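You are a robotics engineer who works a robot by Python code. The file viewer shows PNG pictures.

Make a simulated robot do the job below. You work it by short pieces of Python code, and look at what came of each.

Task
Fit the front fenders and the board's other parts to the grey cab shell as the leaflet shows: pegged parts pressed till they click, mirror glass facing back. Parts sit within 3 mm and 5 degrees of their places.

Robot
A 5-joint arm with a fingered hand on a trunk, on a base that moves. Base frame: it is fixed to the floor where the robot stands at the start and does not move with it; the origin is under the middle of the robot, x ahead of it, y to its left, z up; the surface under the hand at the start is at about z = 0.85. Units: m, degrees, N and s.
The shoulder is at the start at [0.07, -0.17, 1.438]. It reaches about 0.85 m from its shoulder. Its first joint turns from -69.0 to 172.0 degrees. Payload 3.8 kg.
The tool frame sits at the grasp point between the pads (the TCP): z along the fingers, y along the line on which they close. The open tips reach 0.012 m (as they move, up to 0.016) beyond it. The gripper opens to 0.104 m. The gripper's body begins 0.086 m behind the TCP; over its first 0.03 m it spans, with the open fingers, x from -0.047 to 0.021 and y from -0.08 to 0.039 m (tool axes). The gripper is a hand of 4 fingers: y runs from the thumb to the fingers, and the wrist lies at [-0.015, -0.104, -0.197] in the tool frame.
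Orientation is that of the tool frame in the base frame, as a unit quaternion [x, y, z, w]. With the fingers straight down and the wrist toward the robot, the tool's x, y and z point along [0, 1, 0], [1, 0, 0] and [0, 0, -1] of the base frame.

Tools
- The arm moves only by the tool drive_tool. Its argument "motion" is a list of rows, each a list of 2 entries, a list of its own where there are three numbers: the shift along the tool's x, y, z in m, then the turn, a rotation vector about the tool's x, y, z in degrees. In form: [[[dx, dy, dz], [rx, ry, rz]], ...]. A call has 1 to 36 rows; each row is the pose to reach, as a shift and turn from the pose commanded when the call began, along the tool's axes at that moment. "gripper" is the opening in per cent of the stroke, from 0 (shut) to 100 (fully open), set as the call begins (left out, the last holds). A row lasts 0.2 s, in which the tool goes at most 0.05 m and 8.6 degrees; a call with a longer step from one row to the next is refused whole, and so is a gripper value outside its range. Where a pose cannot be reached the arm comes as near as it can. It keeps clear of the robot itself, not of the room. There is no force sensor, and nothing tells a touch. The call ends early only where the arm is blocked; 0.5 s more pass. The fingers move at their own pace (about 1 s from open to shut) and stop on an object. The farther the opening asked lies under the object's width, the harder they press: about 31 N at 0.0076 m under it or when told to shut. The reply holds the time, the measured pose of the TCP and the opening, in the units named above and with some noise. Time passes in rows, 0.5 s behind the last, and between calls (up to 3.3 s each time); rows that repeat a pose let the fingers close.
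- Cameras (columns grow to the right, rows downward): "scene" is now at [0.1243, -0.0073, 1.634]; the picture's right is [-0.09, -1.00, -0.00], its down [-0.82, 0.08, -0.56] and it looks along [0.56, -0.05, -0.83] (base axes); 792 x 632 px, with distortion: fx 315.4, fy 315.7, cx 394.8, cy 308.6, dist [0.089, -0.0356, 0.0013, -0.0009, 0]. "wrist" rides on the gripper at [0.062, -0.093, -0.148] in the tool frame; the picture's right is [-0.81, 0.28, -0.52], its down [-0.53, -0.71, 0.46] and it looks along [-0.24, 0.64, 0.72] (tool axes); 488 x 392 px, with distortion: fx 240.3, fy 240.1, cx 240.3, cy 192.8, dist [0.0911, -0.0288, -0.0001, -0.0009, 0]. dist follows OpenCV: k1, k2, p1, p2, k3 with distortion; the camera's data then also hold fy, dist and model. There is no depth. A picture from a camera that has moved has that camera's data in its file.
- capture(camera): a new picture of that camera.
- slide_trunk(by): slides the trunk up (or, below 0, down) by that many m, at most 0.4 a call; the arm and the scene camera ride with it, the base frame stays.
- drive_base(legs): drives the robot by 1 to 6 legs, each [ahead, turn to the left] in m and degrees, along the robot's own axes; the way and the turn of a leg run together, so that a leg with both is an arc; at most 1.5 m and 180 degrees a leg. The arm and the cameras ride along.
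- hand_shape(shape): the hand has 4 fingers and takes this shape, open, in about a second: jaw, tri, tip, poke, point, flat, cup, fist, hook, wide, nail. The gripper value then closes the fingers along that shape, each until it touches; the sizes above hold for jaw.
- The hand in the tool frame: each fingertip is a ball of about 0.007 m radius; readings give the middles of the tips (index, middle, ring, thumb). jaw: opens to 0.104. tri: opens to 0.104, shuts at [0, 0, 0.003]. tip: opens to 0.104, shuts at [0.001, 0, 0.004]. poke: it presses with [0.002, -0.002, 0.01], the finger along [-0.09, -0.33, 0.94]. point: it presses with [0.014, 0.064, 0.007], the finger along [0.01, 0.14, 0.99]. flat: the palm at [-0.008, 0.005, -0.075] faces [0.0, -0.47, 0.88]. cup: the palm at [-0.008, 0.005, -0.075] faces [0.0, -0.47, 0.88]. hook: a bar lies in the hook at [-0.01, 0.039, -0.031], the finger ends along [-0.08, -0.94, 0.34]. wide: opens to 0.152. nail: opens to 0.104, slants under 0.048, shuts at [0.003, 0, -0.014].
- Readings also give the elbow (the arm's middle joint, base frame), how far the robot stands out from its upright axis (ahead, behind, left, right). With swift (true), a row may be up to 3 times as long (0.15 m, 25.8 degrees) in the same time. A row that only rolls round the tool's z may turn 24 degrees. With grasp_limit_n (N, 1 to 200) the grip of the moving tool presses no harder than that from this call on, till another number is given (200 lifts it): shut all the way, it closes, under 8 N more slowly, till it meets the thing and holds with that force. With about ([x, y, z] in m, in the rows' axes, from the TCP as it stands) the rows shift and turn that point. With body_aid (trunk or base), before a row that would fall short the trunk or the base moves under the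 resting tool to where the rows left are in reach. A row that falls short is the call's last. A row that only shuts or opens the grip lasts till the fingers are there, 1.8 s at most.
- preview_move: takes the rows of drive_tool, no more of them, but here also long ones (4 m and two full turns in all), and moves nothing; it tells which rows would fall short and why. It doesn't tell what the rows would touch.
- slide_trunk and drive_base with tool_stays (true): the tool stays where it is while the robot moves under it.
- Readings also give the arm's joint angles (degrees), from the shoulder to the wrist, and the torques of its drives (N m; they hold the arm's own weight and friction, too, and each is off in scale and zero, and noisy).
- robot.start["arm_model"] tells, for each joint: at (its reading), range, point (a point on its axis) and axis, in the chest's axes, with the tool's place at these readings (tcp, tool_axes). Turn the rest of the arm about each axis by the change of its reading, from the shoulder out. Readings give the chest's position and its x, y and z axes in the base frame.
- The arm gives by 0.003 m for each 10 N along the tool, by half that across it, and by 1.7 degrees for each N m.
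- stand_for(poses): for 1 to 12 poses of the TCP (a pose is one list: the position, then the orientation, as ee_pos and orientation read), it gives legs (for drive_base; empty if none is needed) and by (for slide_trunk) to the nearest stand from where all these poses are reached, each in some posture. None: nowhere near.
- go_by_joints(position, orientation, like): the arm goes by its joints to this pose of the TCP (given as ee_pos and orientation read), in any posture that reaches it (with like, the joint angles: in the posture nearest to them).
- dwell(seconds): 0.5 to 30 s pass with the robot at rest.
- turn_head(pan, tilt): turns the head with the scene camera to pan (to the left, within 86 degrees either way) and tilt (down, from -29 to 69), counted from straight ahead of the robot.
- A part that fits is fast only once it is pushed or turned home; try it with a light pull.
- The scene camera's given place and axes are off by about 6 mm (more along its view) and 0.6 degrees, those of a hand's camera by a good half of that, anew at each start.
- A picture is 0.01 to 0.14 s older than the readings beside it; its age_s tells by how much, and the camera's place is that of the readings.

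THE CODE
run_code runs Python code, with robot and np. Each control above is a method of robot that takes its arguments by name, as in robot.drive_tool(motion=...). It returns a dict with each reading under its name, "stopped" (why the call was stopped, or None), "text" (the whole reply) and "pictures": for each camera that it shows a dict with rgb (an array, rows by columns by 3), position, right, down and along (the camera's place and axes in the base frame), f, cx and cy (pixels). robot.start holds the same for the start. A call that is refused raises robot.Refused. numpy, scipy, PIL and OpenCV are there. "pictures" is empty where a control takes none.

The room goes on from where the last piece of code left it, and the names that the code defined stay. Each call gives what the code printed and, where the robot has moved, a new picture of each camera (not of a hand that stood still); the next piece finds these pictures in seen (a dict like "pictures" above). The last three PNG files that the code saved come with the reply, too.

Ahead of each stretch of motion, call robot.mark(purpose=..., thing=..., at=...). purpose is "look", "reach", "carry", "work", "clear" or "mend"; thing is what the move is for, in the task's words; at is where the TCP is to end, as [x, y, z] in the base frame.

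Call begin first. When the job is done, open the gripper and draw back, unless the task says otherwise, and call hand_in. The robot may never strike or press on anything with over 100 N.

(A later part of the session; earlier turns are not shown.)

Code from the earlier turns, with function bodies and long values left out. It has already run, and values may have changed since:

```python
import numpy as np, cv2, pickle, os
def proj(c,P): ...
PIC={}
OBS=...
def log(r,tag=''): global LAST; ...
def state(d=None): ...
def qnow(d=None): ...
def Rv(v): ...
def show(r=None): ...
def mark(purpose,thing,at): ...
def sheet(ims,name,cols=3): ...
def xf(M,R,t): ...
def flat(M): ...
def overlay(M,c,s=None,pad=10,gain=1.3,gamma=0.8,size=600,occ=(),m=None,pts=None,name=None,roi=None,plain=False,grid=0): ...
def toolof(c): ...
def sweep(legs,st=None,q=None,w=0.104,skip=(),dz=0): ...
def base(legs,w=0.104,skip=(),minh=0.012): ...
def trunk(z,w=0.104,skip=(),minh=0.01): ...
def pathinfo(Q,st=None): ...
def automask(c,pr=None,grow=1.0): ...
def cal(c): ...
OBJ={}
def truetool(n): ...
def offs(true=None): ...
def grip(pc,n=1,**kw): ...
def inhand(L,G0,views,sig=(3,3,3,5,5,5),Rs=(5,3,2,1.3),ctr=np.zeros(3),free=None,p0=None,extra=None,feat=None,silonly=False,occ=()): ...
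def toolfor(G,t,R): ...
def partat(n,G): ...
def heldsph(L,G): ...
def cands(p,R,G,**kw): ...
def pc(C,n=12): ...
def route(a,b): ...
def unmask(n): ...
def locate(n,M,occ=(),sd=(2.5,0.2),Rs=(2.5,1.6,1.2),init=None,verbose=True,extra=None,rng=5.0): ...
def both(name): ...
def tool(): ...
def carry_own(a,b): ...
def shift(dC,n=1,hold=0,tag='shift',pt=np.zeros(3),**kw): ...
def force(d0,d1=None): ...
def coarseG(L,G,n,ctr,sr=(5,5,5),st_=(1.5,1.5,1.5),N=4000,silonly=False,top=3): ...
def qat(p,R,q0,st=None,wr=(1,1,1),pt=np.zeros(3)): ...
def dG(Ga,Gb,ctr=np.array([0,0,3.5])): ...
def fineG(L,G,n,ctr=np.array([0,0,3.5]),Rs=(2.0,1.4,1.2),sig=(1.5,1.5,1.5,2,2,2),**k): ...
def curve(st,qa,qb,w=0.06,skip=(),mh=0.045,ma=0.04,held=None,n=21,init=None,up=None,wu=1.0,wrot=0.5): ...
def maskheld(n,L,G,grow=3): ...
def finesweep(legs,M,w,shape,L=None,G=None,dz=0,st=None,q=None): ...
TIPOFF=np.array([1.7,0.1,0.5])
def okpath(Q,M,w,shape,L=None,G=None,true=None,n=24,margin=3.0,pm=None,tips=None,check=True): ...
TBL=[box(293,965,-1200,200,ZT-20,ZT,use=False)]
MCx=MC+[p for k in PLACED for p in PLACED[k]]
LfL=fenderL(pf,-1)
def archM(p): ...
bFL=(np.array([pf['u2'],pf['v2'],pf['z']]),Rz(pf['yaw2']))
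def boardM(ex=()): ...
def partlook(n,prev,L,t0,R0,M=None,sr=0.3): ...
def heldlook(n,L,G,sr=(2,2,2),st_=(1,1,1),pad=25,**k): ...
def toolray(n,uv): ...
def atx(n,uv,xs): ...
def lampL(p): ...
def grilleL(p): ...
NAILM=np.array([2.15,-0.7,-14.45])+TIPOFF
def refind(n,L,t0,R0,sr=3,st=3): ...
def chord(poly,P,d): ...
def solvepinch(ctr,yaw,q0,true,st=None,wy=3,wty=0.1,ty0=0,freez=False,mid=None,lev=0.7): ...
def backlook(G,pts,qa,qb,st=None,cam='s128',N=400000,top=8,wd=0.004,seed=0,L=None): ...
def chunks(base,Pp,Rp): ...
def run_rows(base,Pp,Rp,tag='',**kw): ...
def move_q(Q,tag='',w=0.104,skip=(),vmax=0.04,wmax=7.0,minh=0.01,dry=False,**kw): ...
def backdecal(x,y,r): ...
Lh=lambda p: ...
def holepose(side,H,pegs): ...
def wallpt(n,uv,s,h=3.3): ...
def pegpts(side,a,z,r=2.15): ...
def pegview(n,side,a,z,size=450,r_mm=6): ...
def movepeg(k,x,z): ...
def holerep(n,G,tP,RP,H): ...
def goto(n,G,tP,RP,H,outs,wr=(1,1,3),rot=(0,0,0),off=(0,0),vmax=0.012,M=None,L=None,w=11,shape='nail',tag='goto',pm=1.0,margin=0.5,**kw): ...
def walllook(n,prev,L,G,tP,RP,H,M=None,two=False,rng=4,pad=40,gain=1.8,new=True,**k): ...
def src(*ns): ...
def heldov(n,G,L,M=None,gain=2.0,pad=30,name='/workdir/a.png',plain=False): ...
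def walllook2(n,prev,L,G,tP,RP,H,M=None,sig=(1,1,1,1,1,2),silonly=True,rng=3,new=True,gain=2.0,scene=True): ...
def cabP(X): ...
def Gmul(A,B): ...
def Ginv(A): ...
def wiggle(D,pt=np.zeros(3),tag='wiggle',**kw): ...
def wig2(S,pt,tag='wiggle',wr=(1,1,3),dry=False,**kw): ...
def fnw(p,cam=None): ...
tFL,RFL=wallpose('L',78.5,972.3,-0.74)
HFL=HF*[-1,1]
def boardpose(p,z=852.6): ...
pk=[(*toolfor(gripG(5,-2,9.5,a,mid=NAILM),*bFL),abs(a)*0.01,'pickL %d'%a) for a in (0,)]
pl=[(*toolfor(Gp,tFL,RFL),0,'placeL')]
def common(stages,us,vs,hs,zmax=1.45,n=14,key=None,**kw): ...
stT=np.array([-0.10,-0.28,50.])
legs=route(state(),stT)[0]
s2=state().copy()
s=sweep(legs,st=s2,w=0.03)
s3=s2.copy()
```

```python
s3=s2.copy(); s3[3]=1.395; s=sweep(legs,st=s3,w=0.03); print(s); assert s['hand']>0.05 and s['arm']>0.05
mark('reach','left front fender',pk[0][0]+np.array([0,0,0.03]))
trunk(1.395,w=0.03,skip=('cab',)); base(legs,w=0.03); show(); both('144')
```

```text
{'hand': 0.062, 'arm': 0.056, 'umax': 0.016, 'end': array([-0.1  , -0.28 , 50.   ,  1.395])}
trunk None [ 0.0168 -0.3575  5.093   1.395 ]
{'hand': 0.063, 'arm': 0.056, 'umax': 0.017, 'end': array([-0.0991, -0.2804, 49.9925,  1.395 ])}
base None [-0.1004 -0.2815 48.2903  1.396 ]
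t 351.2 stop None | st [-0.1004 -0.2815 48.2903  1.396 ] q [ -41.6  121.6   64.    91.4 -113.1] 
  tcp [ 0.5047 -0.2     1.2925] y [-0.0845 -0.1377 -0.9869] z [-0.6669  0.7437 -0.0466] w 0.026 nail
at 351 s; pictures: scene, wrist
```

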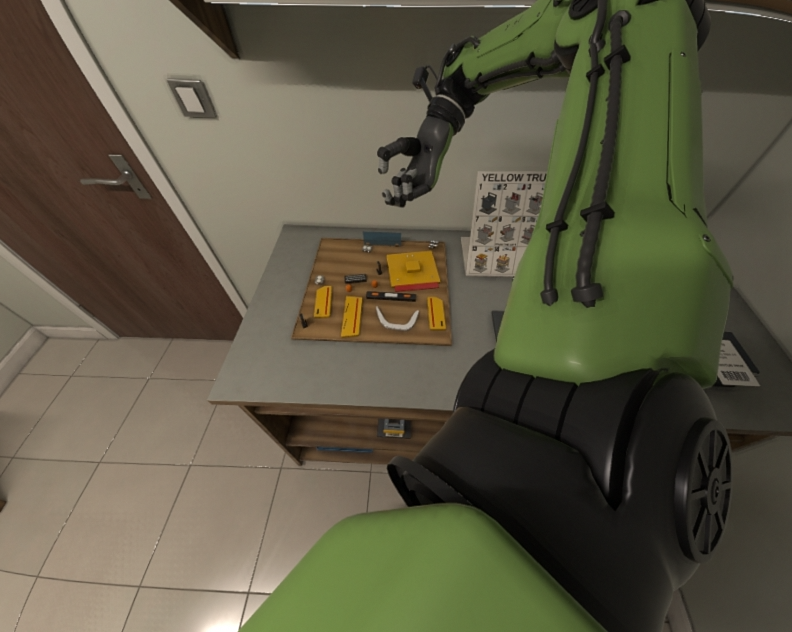

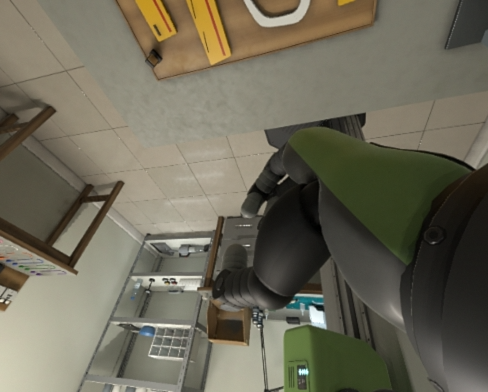

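```python
def here(p,R,**kw):
    c=cands(p,R,state()[None,:3],**{**dict(w=0.04,ac=0.02,mm=3),**kw}); pc(c); return c
cP=here(*pk[0][:2]); cL=here(*pl[0][:2])
ONB={}
def boardM2(ex=()):
    M=[p for k in ('doors','panel','bumper','grille','lamps','roof','mirrors') if k not in ex for p in OBJ[k].M()]
    return M
print(len(boardM(('fenders',))),len(boardM2()), [ (k,len(OBJ[k].M())) for k in OBJ], len(TBL)); print({k:OBJ[k].p for k in ('doors','panel','bumper','grille','lamps')})
```

```text
u -0.10 v -0.28 h  48 z 1.353 q [ -1.  31.  94. -71.  59.] sens [ 0.7 -1.2  0.8] arm 0.082
  u -0.10 v -0.28 h  48 z 1.394 q [   4.   43.   70. -109.  -58.] sens [-1.2 -1.5  1.2] arm 0.038
34 32 [('doors', 6), ('panel', 2), ('bumper', 4), ('grille', 5), ('lamps', 6), ('roof', 3), ('cab', 49), ('mirrors', 6), ('fenders', 2)] 1
{'doors': {'u1': 600.8213230871481, 'v1': -5.84927247983614, 'yaw1': 6.067160439309401, 'u2': 570.7321890651039, 'v2': -339.28508962687397, 'yaw2': 182.44412526226748, 'z': 852.0774780711861, 'L': 116.13341223003663, 'H': 43.419632475818446, 't': 8.647752881506959, 'cx': 13.987658323463851, 'cy': 19.967380464459602, 'sx': 0.21365770362612785, 'sy': -11.537790225449438, 'sl': 104.21419398720934, 'sw': 5.120639229190746, 'hx': -40.587088522463496, 'hy': 11.604692152701308, 'hl': 19.122199873863096, 'hw': 5.904202823421468}, 'panel': {'u': 551.0057062559592, 'v': -97.89686774576899, 'yaw': 1.932713411984816, 'z': 851.9320361834609, 'H': 47.40703514540572, 't': 8.990032292250973, 'x0': -66.1032924904914, 'x1': 65.82117932607562, 'x2': 71.46503601487068, 'x3': -72.35877913685964, 'sy': -10.692601146319703, 'sl': 124.13768196993996, 'sw': 5.246292389987481}, 'bumper': {'u': 627.3484442110026, 'v': -206.0696776706967, 'yaw': 87.9525504021251, 'z': 851.9050669130514, 'L':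 150.1778680582911, 'H': 21.889728757093387, 't': 13.109887266835509, 'wy': -0.02956553330055087, 'wl': 35.47065915994113, 'ww': 11.799292505538208, 'ox': 48.01210064365956, 'oy': -0.16270981572062448, 'ol': 17.645655791439903, 'ow': 6.663891789167935}, 'grille': {'u': 697.1776291826221, 'v': -90.5188058965831, 'yaw': -80.09300218127643, 'z': 852.5535011530109, 'L': 68.28565040997046, 'H': 28.030524290109994, 't': 9.696226676112635, 'by': 0.07028003059830781, 'bp': 6.030448374309486, 'bl': 59.663430558981155, 'bw': 2.2211809308985617, 'bz': 0.5361895572174545}, 'lamps': {'u1': 837.5825466060842, 'v1': -112.77700165536656, 'yaw1': 79.80870374395886, 'u2': 686.334819316876, 'v2': 21.165083504712168, 'yaw2': -0.18205743215743958, 'z': 852.4729851425336, 'L': 30.082330976473738, 'H': 23.47874619566165, 't': 10.048774321435982, 'lx': 7.019946294562408, 'ly': 0.11512896742636727, 'lr': 6.173831254817124, 'lz': 0.8011757920571955}}
at 351 s; pictures: none, as the robot has not moved
```

```python
qP=cP[0,4:9]; st=state()
Q=curve(st,qnow(),qP,0.03,skip=('parts',))[1::2]; pathinfo(Q)
MB=boardM(('fenders',))+xf(LfL,bFL[1],bFL[0])
okpath(Q,MB+MCx+TBL,26,'nail',n=60)
move_q(Q,'to fender L',w=0.03,skip=('parts',),dry=True)
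```

```text
path len 0.398 direct 0.379 via [ 0.53 -0.19  1.16] [ 0.56 -0.19  1.05] [ 0.55 -0.21  0.96]
room {} qm 23.6
[25, 16] rows {'hand': 0.031, 'at': 0.99, 'arm': 0.044, 'self': 0.145, 'qm': 23.6} every row is in reach
at 351 s; pictures: scene, wrist
```

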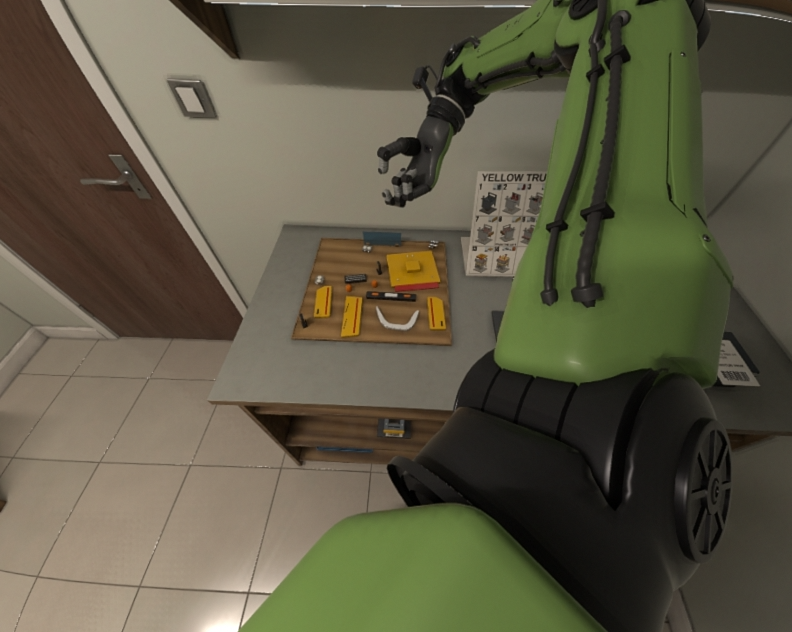

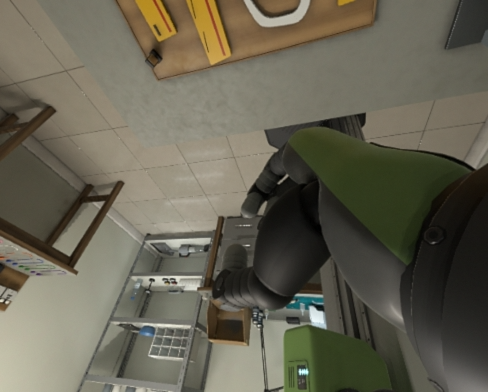

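```python
move_q(Q,'to fender L',w=0.03,skip=('parts',))
both('145'); locate('w145',boardM(('fenders',)),rng=6)
bL=refind('w145',LfL,*bFL); print(bL, bL[0]-bFL[0])
```

```text
[25, 16] rows {'hand': 0.031, 'at': 0.99, 'arm': 0.044, 'self': 0.145, 'qm': 23.6} every row is in reach
t 360.2 stop None | st [-0.0992 -0.2803 48.2391  1.395 ] q [ -1.5  31.3  93.9 -71.   59.5] 
  tcp [ 0.5194 -0.2271  0.8921] y [ 0.9972 -0.0745  0.0031] z [ 0.0033  0.0022 -1.    ] w 0.026 nail
w145 n 2169 mad 0.34 true-cam [-2.1 -1.2 -0.7] [0.03 0.04 0.08] true-ee [-2.3  0.2 -1.6] true-fk [-2.1 -1.2 -0.7]
u=514.71(0.07) v=-226.57(0.23) yaw=85.40(0.21)
   w145:n131/0.16
tips in part frame [[4.4, -21.9, 50.3], [-7.2, 2.2, 84.9], [3.4, 19.1, 52.4]]
(array([ 514.7071, -226.5732,  852.6992]), array([[ 0.0801, -0.9968,  0.    ],
       [ 0.9968,  0.0801,  0.    ],
       [ 0.    ,  0.    ,  1.    ]])) [0.0418 0.4301 0.    ]
at 360 s; pictures: scene, wrist
```

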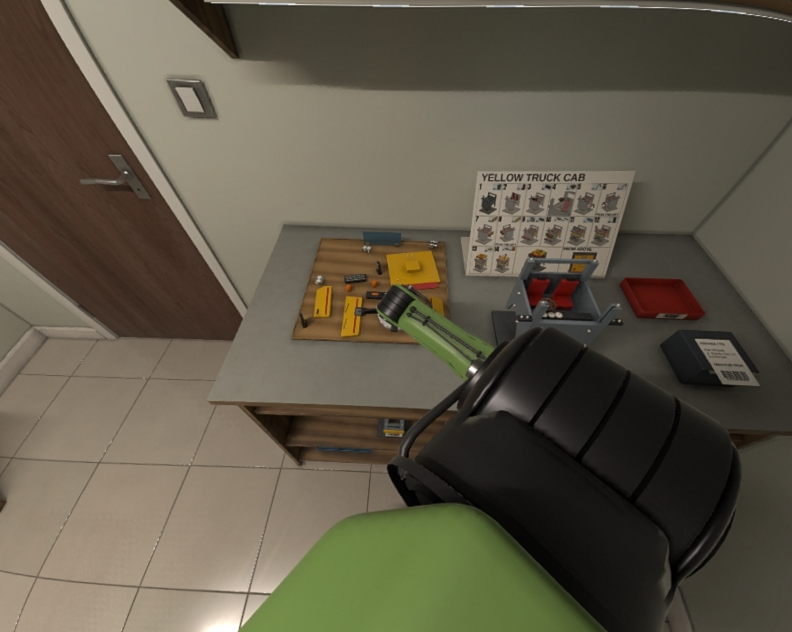

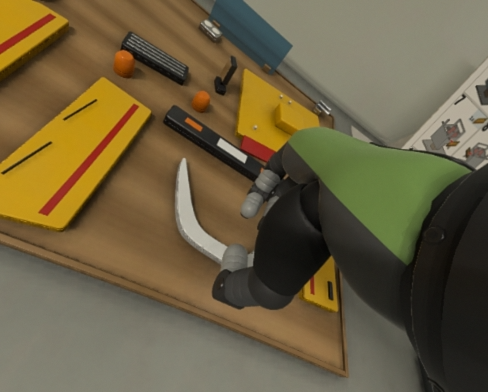

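```python
d0=LAST.copy()
mark('reach','left front fender',tool()[0]-np.array([0,0,0.0413]))
print(finesweep([],boardM(('fenders',))+TBL,26,'nail',dz=-0.041))
r=log(robot.slide_trunk(by=-0.0413),'down'); print(r['stopped'],force(d0))
both('146'); locate('w146',boardM(('fenders',)),init=carry_own('w145','w146'),rng=3); bL2=refind('w146',LfL,*bL)
```

```text
fine sweep {'hand': 4.4}
4.4
None [ 1.   0.6 -1.6]
w146 n 2035 mad 0.40 true-cam [ 0.2  1.2 -2.1] [ 0.26 -0.07 -0.  ] true-ee [-1.5  0.1 -2.1] true-fk [ 0.2  1.2 -2.1]
u=514.53(0.06) v=-226.54(0.20) yaw=85.42(0.19)
   w146:n156/0.21
tips in part frame [[4.9, -22.0, 8.8], [-6.8, 2.1, 43.4], [3.8, 19.0, 10.9]]
at 361 s; pictures: scene, wrist
```

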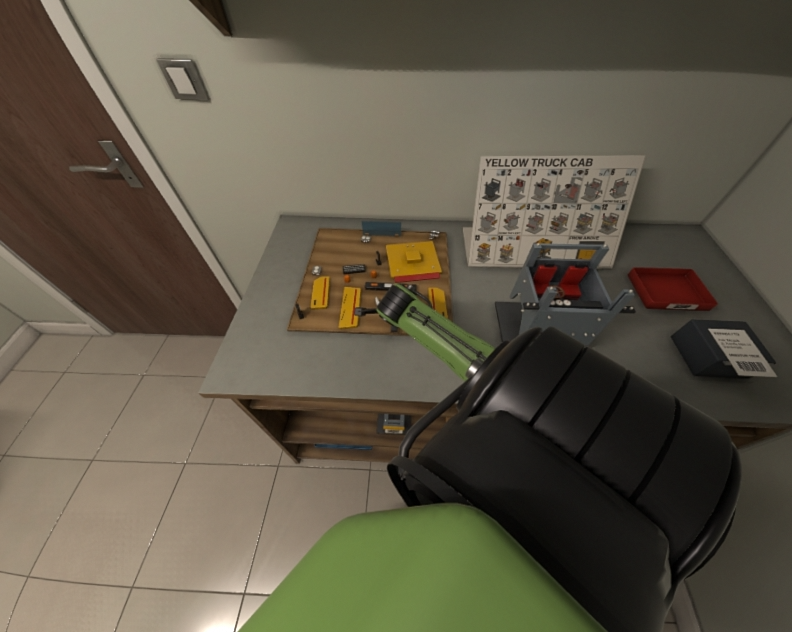

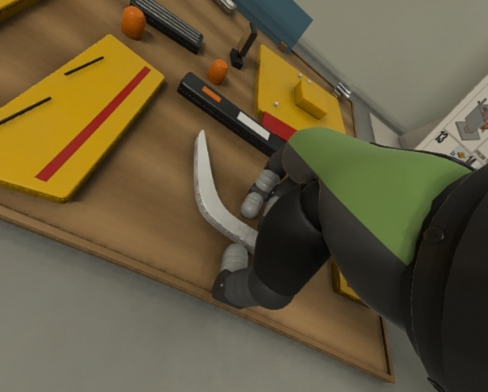

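```python
mark('carry','left front fender',tFL/1000)
r=grip(0,1,grasp_limit_n=5); print(r['gripper_width'],force(d0))
both('147'); PIC['w147']['own']=carry_own('w146','w147'); locate('w147',boardM(('fenders',)),init=PIC['w147']['own'],rng=0); bL3=refind('w147',LfL,*bL2)
pt_,Rt_=truetool('w147'); H0=(Rt_.T@(bL3[0]-pt_*1000),Rt_.T@bL3[1]); print(H0)
H0w=fineG(LfL,H0,'w147',ctr=np.array([0,0,4.]),silonly=True,sig=(3,3,3,3,3,3))
r=shift(np.array([0,0,16.]),2,pt=NAILM/1000); r=grip(0,1,grasp_limit_n=9)
both('148'); PIC['w148']['own']=carry_own('w146','w148')
H1=fineG(LfL,H0w,'w148',ctr=np.array([0,0,4.]),silonly=True,sig=(1.5,1.5,1.5,3,3,3))
t,R=partat('w148',H1); overlay(xf(LfL,R,t),'w148',size=800,gain=1.3,pad=25).save('/workdir/a.png'); print((np.array(LAST['fingertips'])*1000).round(1)[[0,3]].tolist())
```

```text
grip None 0.0081 [[0.0042, 0.0096, -0.0132], [-0.0089, -0.0035, -0.0532], [-0.0255, -0.0073, -0.0605], [0.0027, -0.0141, -0.015]]
0.0081 [ 0.2 -0.2 -0.1]
w147 n 2016 mad 0.38 true-cam [ 0.   0.9 -2.6] [ 0.24 -0.03 -0.  ] true-ee [-1.5  0.  -2. ] true-fk [ 0.   0.9 -2.6]
u=512.51(0.08) v=-225.33(0.20) yaw=84.80(0.19)
   w147:n132/0.17
tips in part frame [[5.0, -14.1, 8.5], [-8.5, -1.1, 48.5], [3.1, 9.6, 10.3]]
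(array([ 1.1196, -4.4914, -4.2176]), array([[ 0.9998,  0.0184,  0.0036],
       [ 0.0184, -0.9998,  0.0025],
       [ 0.0037, -0.0024, -1.    ]]))
tx=-0.24(0.27) ty=0.00(0.65) tz=0.00(0.83) rx=0.39(0.68) ry=-0.51(0.52) rz=0.23(0.32)
   w147:n145/0.16
   change in hand: at ctr [-0.2  0.   0. ] deg [ 0.4 -0.5  0.2]
shift asked [ 0.  0. 16.] went [-0.3 -0.7 16.3] w 0.008 None tq [7.43 5.76 3.94 0.52 0.2 ]
grip None 0.0074 [[0.0031, 0.0095, -0.0133], [-0.0085, -0.0019, -0.0583], [-0.0248, -0.0044, -0.0663], [0.0016, -0.0133, -0.0149]]
tx=-0.86(0.26) ty=-0.06(0.56) tz=0.30(0.72) rx=1.21(0.68) ry=-0.52(0.52) rz=-1.30(0.31)
   w148:n140/0.13
   change in hand: at ctr [-0.9 -0.1  0.3] deg [ 1.2 -0.5 -1.3]
[[3.1, 9.5, -13.3], [1.6, -13.3, -14.9]]
at 364 s; pictures: scene, wrist, a.png
```

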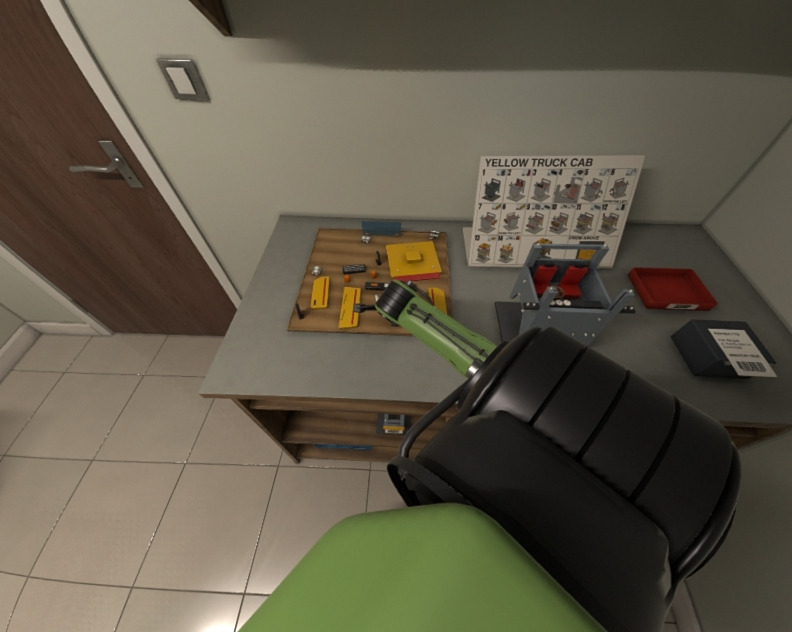

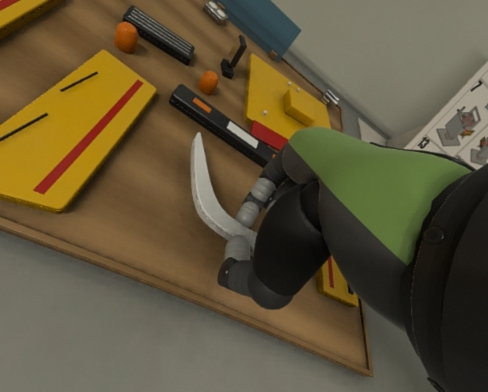

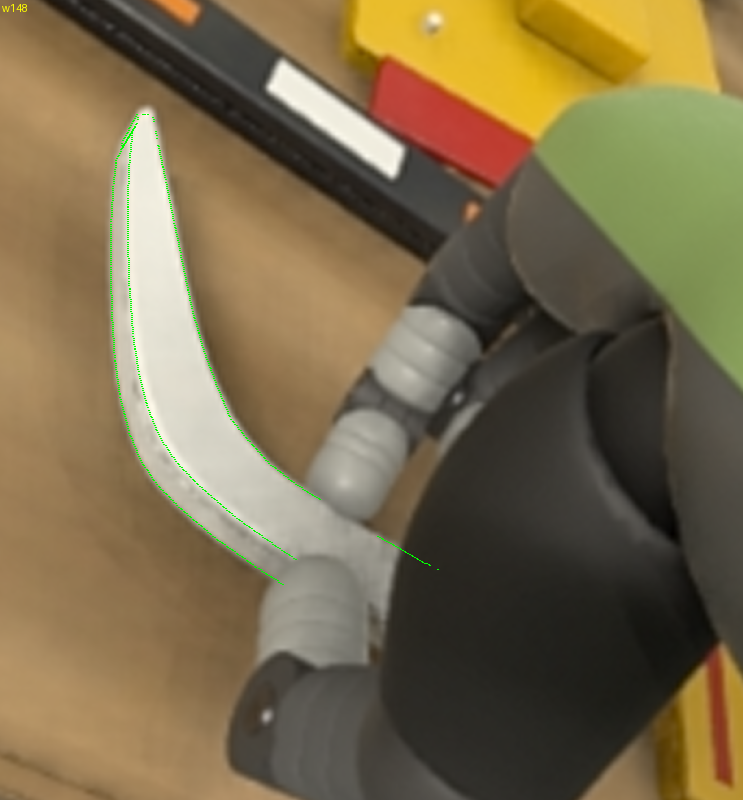

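```python
def wallplan(G,tP,RP,H,n,out=3,rot=(0,0,0),br=0,q0=None):
    """trunk height and posture at which the held part sits square on the wall"""
    c=np.r_[np.mean(H,0),0]; R2=RP@Rv(rot); p,R=toolfor(G,tP+RP@(c+[0,0,out])-R2@c,R2); _,_,dp,dR=offs(truetool(n)) if n else (0,0,np.zeros(3),np.eye(3))
    C=here(p-dp,dR.T@R); return C
C=wallplan(H1,tFL,RFL,HFL,None)
zL=C[0,3]; qL=C[0,4:9]; st=state().copy(); st[3]=zL
c=np.r_[np.mean(HFL,0),0]; ptL=(H1[0]+H1[1]@c)/1000
qs=[]
for o in (60,25):
    p,R=toolfor(H1,tFL+RFL@np.array([0,0,o]),RFL); q,e=qat(p,R,qL,st,(1,1,3),ptL); qs.append(q); print(o,q.round(1),e.round(1))
src('heldsph','offs','clear','selfd')
```

```text
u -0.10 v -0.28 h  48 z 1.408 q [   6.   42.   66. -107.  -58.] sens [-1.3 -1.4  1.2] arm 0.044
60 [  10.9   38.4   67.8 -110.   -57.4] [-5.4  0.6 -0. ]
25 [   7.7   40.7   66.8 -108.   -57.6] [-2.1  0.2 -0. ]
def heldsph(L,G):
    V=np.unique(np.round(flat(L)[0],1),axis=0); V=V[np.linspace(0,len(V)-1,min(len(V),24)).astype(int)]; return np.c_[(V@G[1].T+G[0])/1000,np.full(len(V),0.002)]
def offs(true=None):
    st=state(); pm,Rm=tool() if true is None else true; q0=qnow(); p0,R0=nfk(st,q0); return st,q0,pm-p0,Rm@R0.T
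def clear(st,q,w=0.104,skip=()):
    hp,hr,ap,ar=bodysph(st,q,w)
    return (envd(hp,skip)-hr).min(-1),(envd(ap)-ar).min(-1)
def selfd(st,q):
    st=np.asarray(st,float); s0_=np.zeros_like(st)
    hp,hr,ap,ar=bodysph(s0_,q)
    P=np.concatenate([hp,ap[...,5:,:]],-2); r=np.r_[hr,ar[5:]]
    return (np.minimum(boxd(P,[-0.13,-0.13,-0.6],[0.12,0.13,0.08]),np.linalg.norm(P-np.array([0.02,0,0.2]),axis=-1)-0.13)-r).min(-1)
at 364 s; pictures: none, as the robot has not moved
```

```python
trunk(zL,w=0.02,skip=('parts','table'))
st=state(); Q=curve(st,qnow(),qs[0],0.02,skip=('parts',),held=heldsph(LfL,H1),mh=0.035)[1::2]+[(qs[0]+qs[1])/2,qs[1]]; pathinfo(Q)
okpath(Q,boardM(('fenders',))+MCx+TBL,8,'nail',LfL,H1,n=60,margin=8,pm=12)
move_q(Q,'fender L to wall',w=0.02,skip=('parts','cab'),vmax=0.03,wmax=6)
both('149')
```

```text
trunk None [-0.0999 -0.2807 48.2391  1.4076]
path len 0.268 direct 0.264 via [ 0.52 -0.29  0.93] [ 0.52 -0.36  0.96] [ 0.51 -0.42  0.97]
room {'part': (20.4, 0.61)} qm 5.0
[23] rows {'hand': 0.058, 'at': 0.06, 'arm': 0.057, 'self': 0.15, 'qm': 5.0} every row is in reach
t 370.7 stop None | st [-0.0999 -0.2805 48.2391  1.4076] q [   7.6   40.8   67.2 -108.4  -57.7] 
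  tcp [ 0.5032 -0.4956  0.9689] y [ 0.0138  0.0636 -0.9979] z [-0.0313 -0.9975 -0.064 ] w 0.007 nail
at 371 s; pictures: scene, wrist
```

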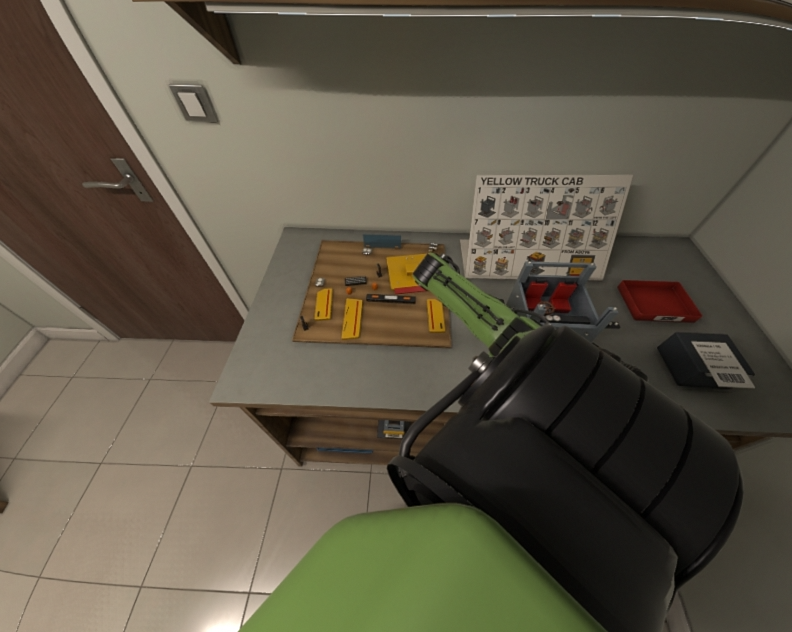

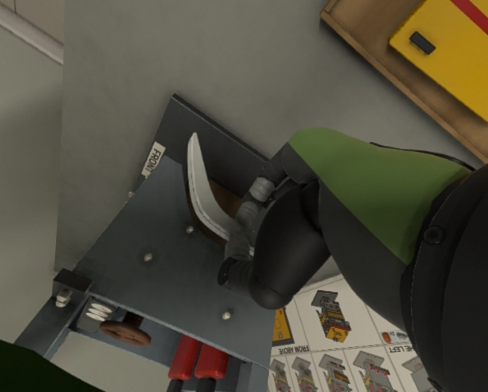

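```python
H2=walllook2('149','w148',LfL,H1,tFL,RFL,HFL,sig=(1.5,1.5,1.5,3,3,3),rng=5,new=False,scene=False,gain=1.5)
ims=[pegview('w149','L',a,z) for a,z in ((48.75,966.4),(32.0,998.6),(97.7,1010.8))]; sheet(ims,'/workdir/b.png',3)
overlay(MCx,'w149',size=1300,gain=1.5,roi=(0,60,330,392)).save('/workdir/c.png')
```

```text
tx=-0.43(0.34) ty=-1.32(0.64) tz=-1.03(0.83) rx=2.91(0.91) ry=-3.12(0.76) rz=0.26(0.39)
   w149:n127/0.19
   change in hand: at ctr [-0.4 -1.3 -1. ] deg [ 2.9 -3.1  0.3]
w149 n 1727 mad 0.38 true-cam [ 2.   1.8 -3.5] [-0.04 -0.03  0.02] true-ee [ 0.2  1.8 -2.4] true-fk [ 2.   1.8 -3.5]
w149 holes off their pegs (x,y,out): [[-3.0, -0.2, 30.3], [-3.1, -0.5, 27.8]] deg [ 1.1  3.1 -0.4]
at 371 s; pictures: a.png, b.png, c.png
```

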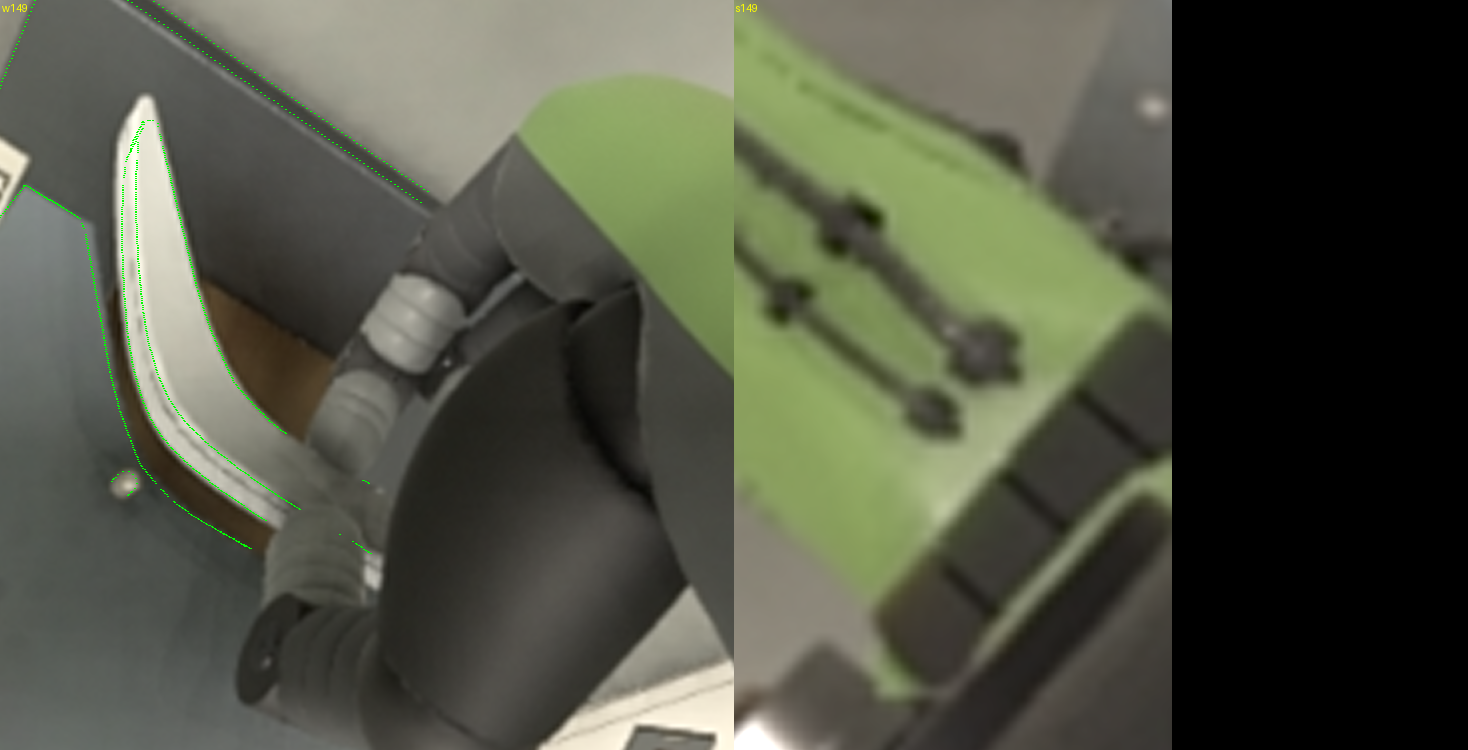

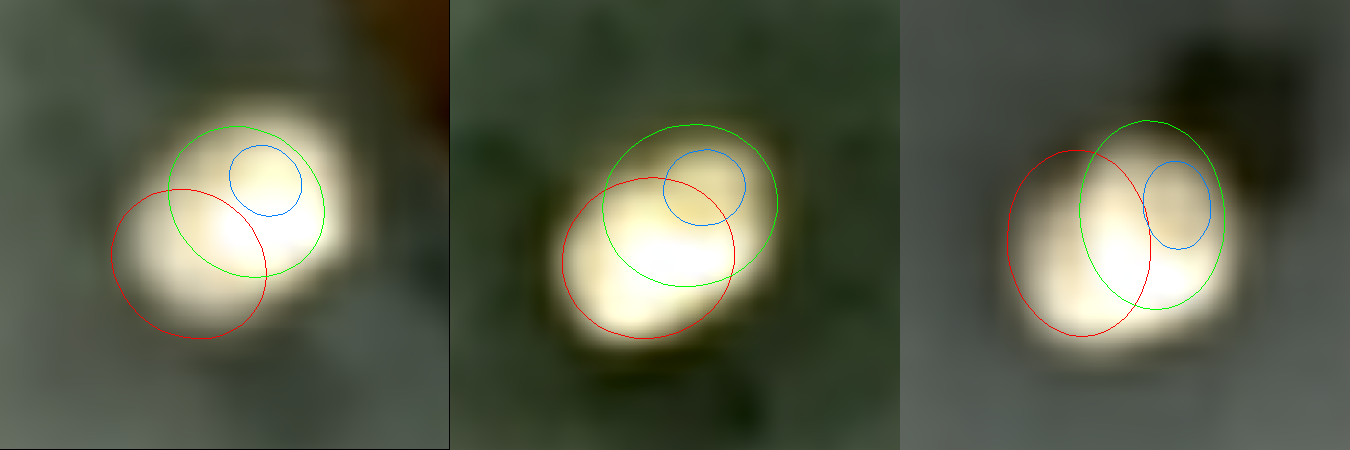

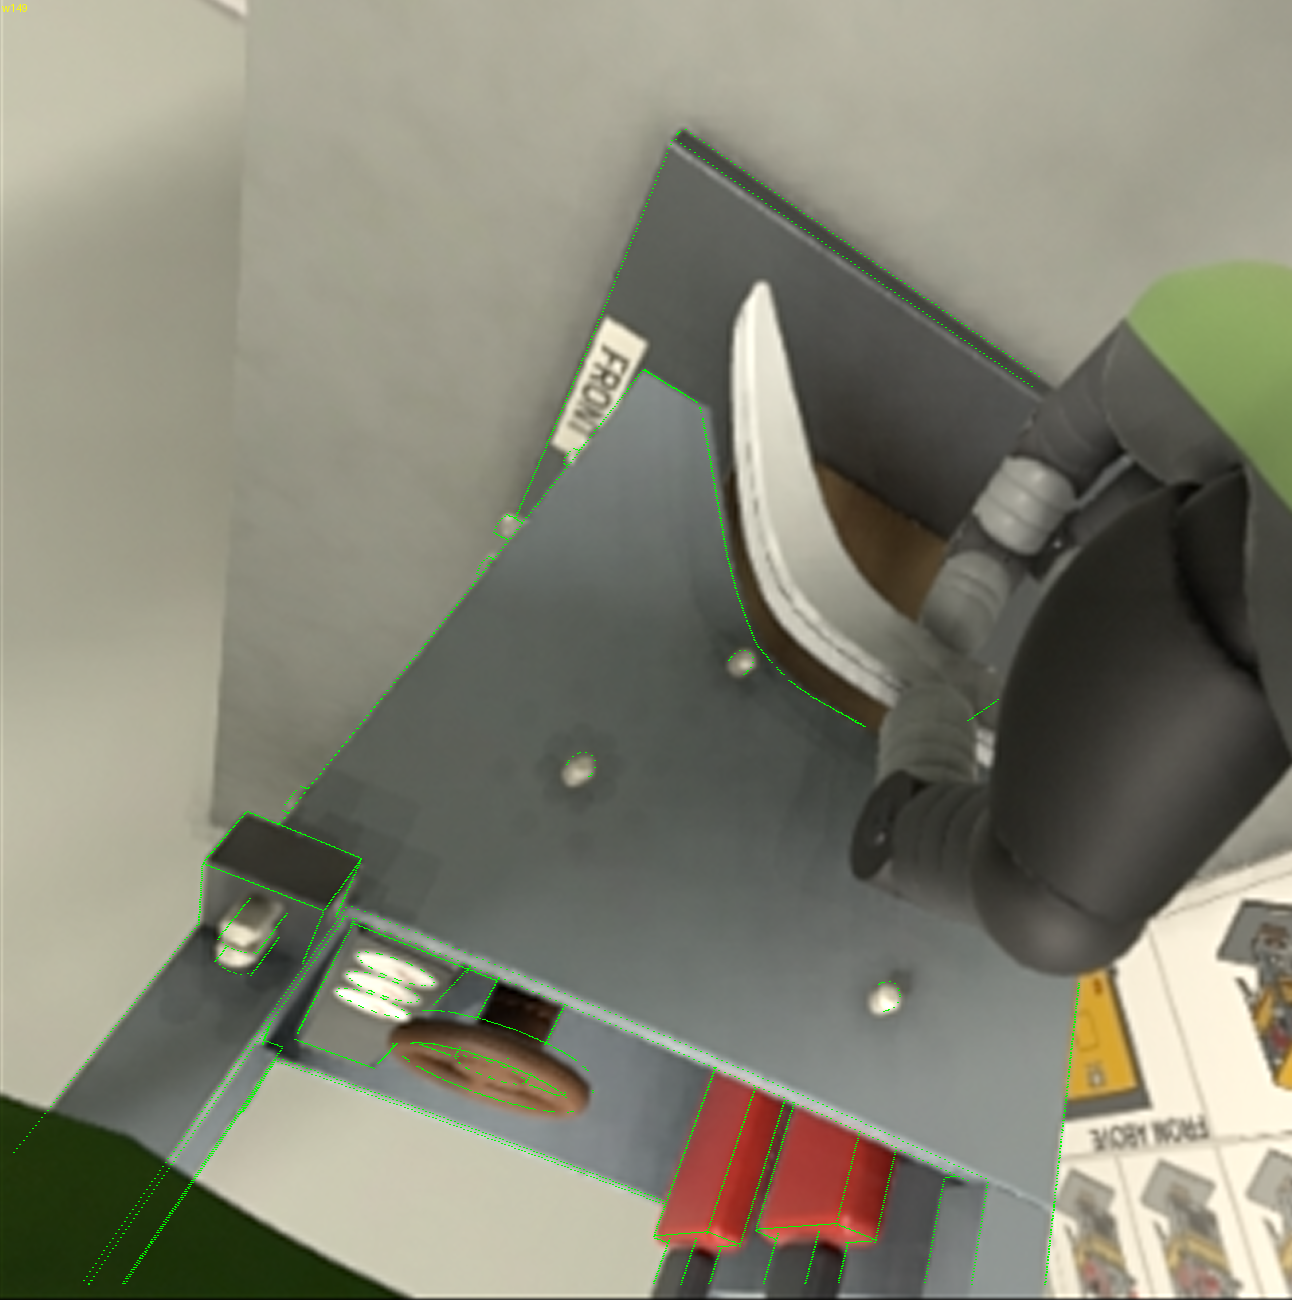

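```python
unmask('w149'); ctr=np.array([0,0,4.])
Hc=coarseG(LfL,H1,'w149',ctr,(4,4,4),(1.,1.,1.),silonly=True); dG(H1,Hc,ctr)
H2=fineG(LfL,Hc,'w149',ctr=ctr,silonly=True,sig=(1.5,1.5,1.5,3,3,3)); dG(H1,H2,ctr); holerep('w149',H2,tFL,RFL,HFL)
sheet([overlay(xf(LfL,*partat(n,G)[::-1]),n,size=800,gain=1.3,roi=(180,120,270,270)) for n,G in (('w148',H1),('w149',H1),('w149',H2))],'/workdir/a.png',3)
for n,G in (('w148',H1),('w149',H2)):
    tp=np.array(PIC[n]['read']['fingertips'])*1000+TIPOFF; print(n,'tips in part frame',((tp[[0,3]]-G[0])@G[1]).round(1).tolist())
```

```text
change in hand: at ctr [ 0.3  0.2 -0.1] deg [-0.3  0.2 -2.5]
tx=-0.09(0.30) ty=-0.24(0.57) tz=0.25(0.79) rx=0.79(0.79) ry=0.05(0.67) rz=0.29(0.32)
   w149:n130/0.12
   change in hand: at ctr [-0.1 -0.2  0.3] deg [0.8 0.  0.3]
   change in hand: at ctr [ 0.2 -0.   0.1] deg [ 0.5  0.2 -2.2]
w149 holes off their pegs (x,y,out): [[-2.9, -1.9, 28.2], [-2.7, -0.2, 28.5]] deg [-1.4 -0.2  2.2]
w148 tips in part frame [[4.5, -13.7, 9.3], [3.0, 9.2, 10.2]]
w149 tips in part frame [[5.0, -14.8, 8.7], [3.3, 9.2, 10.2]]
at 371 s; pictures: a.png
```

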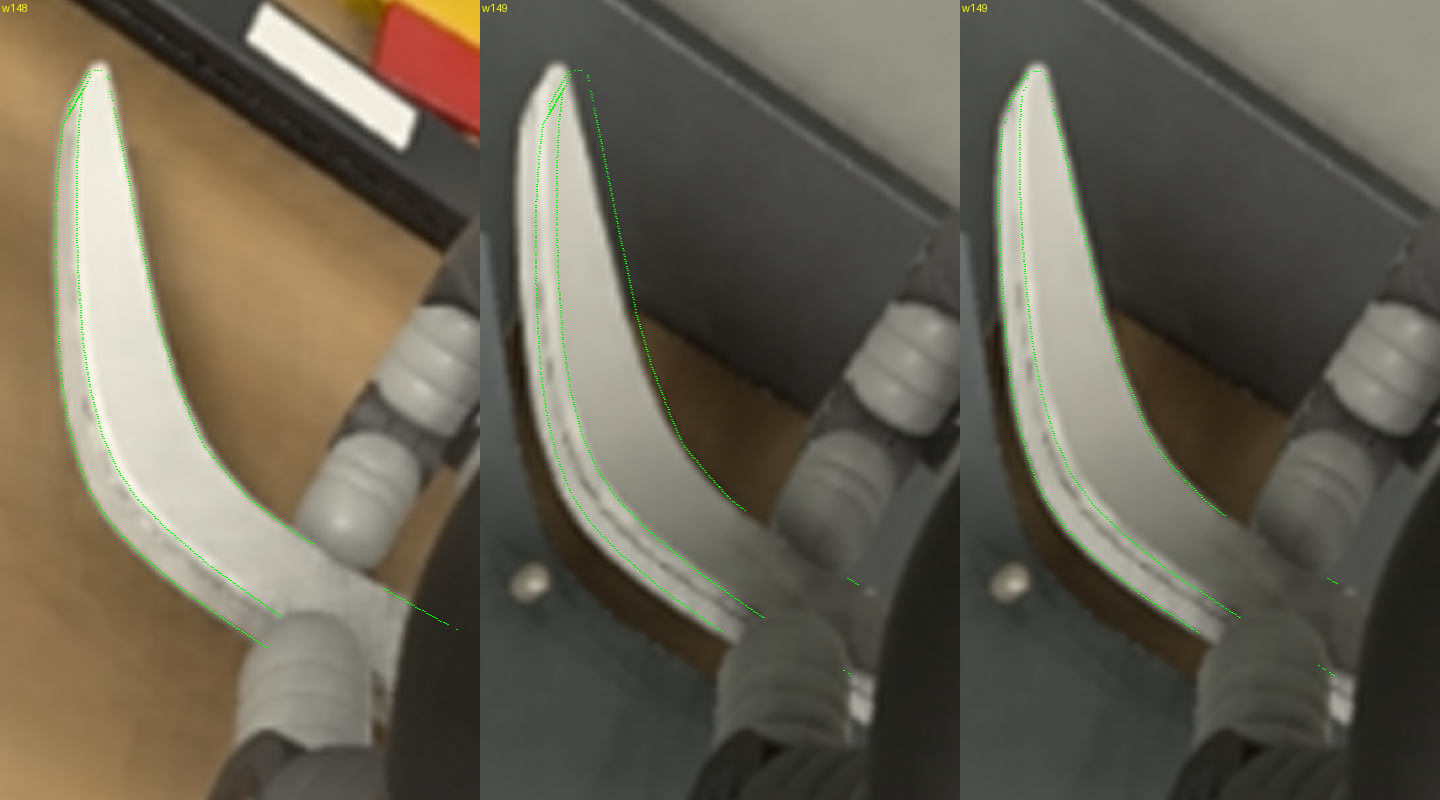

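```python
def walllook2(n,prev,L,G,tP,RP,H,M=None,sig=(1.5,1.5,1.5,2,2,2),silonly=True,rng=3,new=True,gain=1.6,scene=False,co=(2.5,0.8),ctr=np.array([0,0,4.])):
    if new: both(n)
    w='w'+n; M=MCx if M is None else M; PIC[w]['own']=carry_own(prev,w); unmask(w)
    G1=coarseG(L,G,w,ctr,(co[0],)*3,(co[1],)*3,silonly=silonly,N=2000) if co else G
    G2=inhand(L,G1,[w],ctr=ctr,Rs=(1.8,1.4,1.2),sig=sig,silonly=silonly); dG(G,G2,ctr)
    maskheld(w,L,G2); locate(w,M,init=carry_own(prev,w),rng=rng); unmask(w); holerep(w,G2,tP,RP,H)
    if scene:
        s='s'+n; maskheld(s,L,G2,grow=2); locate(s,M,rng=3,verbose=False); automask(PIC[s],toolof(PIC[w]),grow=-1); heldov(n,G2,L,M,gain=gain)
    else:
        t,R=partat(w,G2); Mh=xf(L,R,t); uv=proj(cal(w),flat(Mh)[0]/1000); roi=(*np.maximum(uv.min(0)-25,0).round(),*np.minimum(uv.max(0)+25,[488,392]).round())
        overlay(M+Mh,w,size=750,gain=gain,roi=roi).save('/workdir/a.png')
    print('tips',(np.array(LAST['fingertips'])*1000).round(1)[[0,3]].tolist()); return G2
r=goto('w149',H2,tFL,RFL,HFL,[16,7],M=MCx,L=LfL,w=8)
H3=walllook2('150','w149',LfL,H2,tFL,RFL,HFL)
```

```text
left over (part axes) [0.9 0.1 0. ]
room {'index': (9.7, 1.0), 'middle': (18.4, 1.0), 'ring': (24.1, 1.0), 'thumb': (8.8, 1.0), 'part': (4.3, 1.0)} qm 6.6
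[4] rows {'hand': 0.204, 'at': 0.0, 'arm': 0.045, 'self': 0.191, 'qm': 6.6} every row is in reach
t 372.0 stop None | st [-0.1    -0.2807 48.2391  1.4076] q [   4.3   42.4   68.4 -107.1  -55.5] 
  tcp [ 0.4995 -0.5177  0.9711] y [ 0.0503  0.0258 -0.9984] z [-0.0311 -0.9991 -0.0274] w 0.007 nail
tx=-0.17(0.29) ty=0.11(0.56) tz=0.26(0.78) rx=0.44(0.72) ry=-0.28(0.61) rz=0.29(0.31)
   w150:n130/0.13
   change in hand: at ctr [-0.1  0.1  0.2] deg [ 0.1  0.1 -0. ]
w150 n 2018 mad 0.38 true-cam [ 1.6  2.3 -4. ] [-0.02  0.02  0.08] true-ee [ 1.2  2.5 -3.5] true-fk [ 1.6  2.3 -4. ]
w150 holes off their pegs (x,y,out): [[-0.4, -0.5, 6.8], [-0.4, -0.3, 6.9]] deg [ 0.9 -0.1  0.2]
tips [[4.2, 10.5, -12.4], [1.6, -13.3, -14.9]]
at 372 s; pictures: scene, wrist, a.png
```

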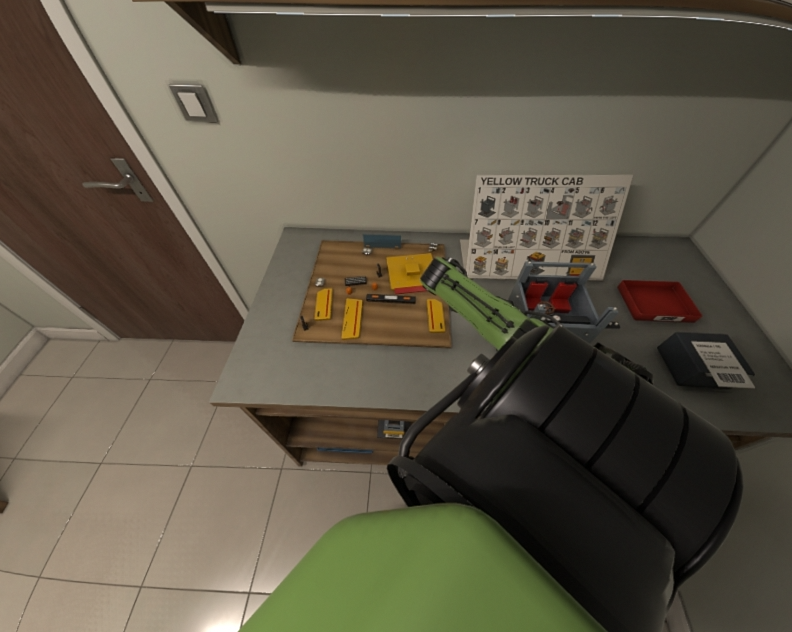

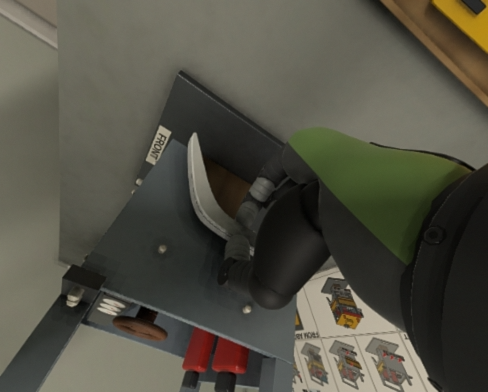

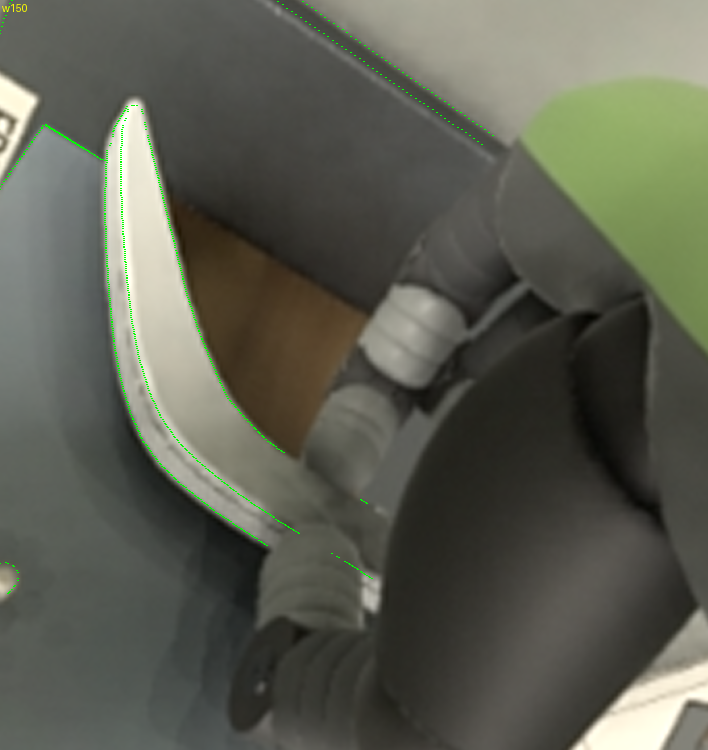

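```python
mark('work','left front fender',tFL/1000); d0=LAST.copy()
r=goto('w150',H3,tFL,RFL,HFL,[5.5,3.5,1.5],w=8,vmax=0.0025); print(force(d0))
H4=walllook2('151','w150',LfL,H3,tFL,RFL,HFL)
```

```text
left over (part axes) [1.5 0.1 0. ]
[4] rows {'hand': 0.205, 'at': 0.0, 'arm': 0.042, 'self': 0.198, 'qm': 7.9} every row is in reach
t 373.1 stop None | st [-0.1001 -0.2808 48.2467  1.4077] q [   3.4   42.8   68.7 -106.7  -54.9] 
  tcp [ 0.4984 -0.522   0.9703] y [ 0.0586  0.0158 -0.9982] z [-0.0299 -0.9994 -0.0176] w 0.007 nail
[-0.5 -1.3 -0.8]
tx=-0.33(0.29) ty=0.37(0.56) tz=0.20(0.80) rx=0.58(0.79) ry=-0.23(0.70) rz=-0.15(0.31)
   w151:n131/0.15
   change in hand: at ctr [-0.   0.1  0.3] deg [-0.7 -0.1  0.2]
w151 n 2067 mad 0.28 true-cam [ 1.5  2.4 -4. ] [-0.    0.05  0.02] true-ee [ 1.4  1.4 -2.4] true-fk [ 1.5  2.4 -4. ]
w151 holes off their pegs (x,y,out): [[0.5, -0.0, 1.1], [0.4, -0.5, 0.9]] deg [ 0.8  0.1 -0.6]
tips [[4.2, 10.5, -12.4], [1.6, -13.3, -14.9]]
at 373 s; pictures: scene, wrist, a.png
```

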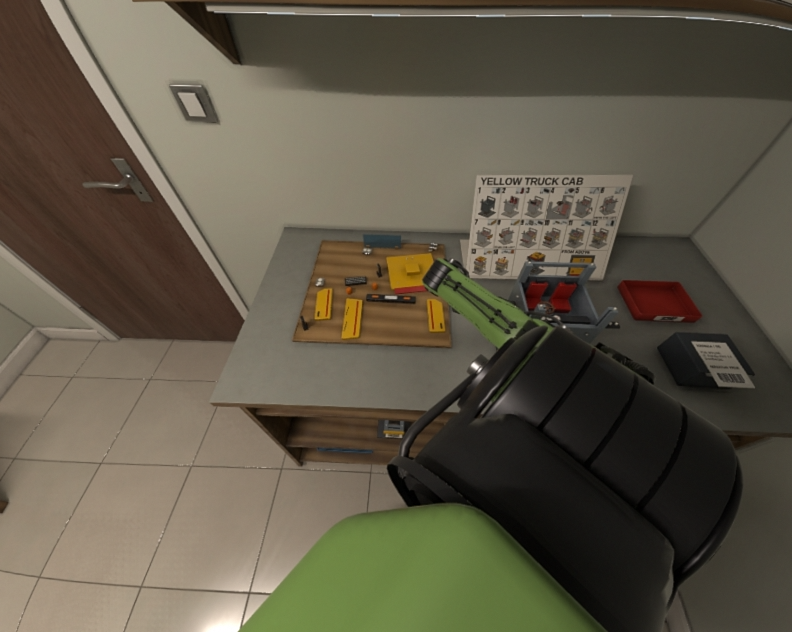

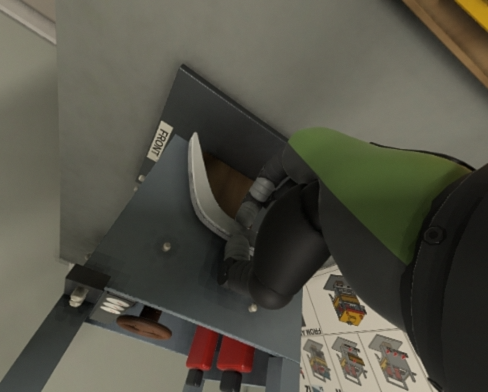

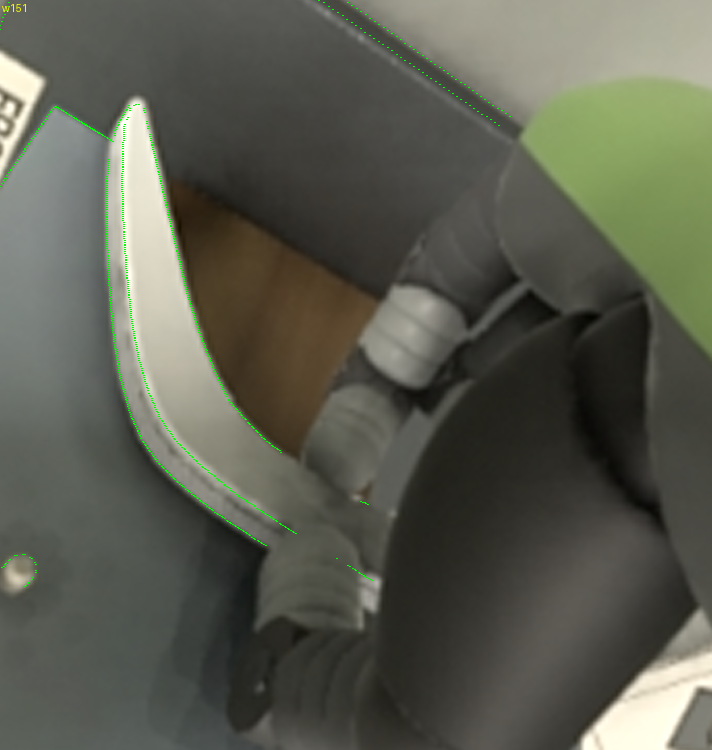

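```python
ptL=(H4[0]+H4[1]@np.r_[np.mean(HFL,0),0])/1000; nL=RFL[:,2]; Z3=(0,0,0)
r=wig2([(-nL*2,Z3),(-nL*4,Z3),(-nL*6,Z3)],ptL); print(force(d0))
H5=walllook2('152','w151',LfL,H4,tFL,RFL,HFL)
```

```text
planned turn [-0.56  0.01  0.02] shift [-0.1 -6.  -0. ]
wiggle went [-0.1 -0.3 -1.8] [-0.35 -0.05  0.17] w 0.0079 None
[-0.9 -7.9 -2.6]
tx=-0.11(0.29) ty=0.08(0.56) tz=-0.37(0.84) rx=-0.12(0.82) ry=-1.01(0.74) rz=0.28(0.30)
   w152:n131/0.15
   change in hand: at ctr [-0.1  0.2 -0.6] deg [-1.  -0.3 -0.2]
w152 n 2086 mad 0.30 true-cam [ 1.9  1.2 -1.9] [-0.09  0.02 -0.06] true-ee [ 0.8  1.8 -2.7] true-fk [ 1.9  1.2 -1.9]
w152 holes off their pegs (x,y,out): [[0.1, 0.3, 0.2], [0.1, -0.1, -0.1]] deg [ 0.2  0.4 -0.5]
tips [[4.2, 10.5, -12.4], [3.0, -13.6, -15.4]]
at 374 s; pictures: scene, wrist, a.png
```

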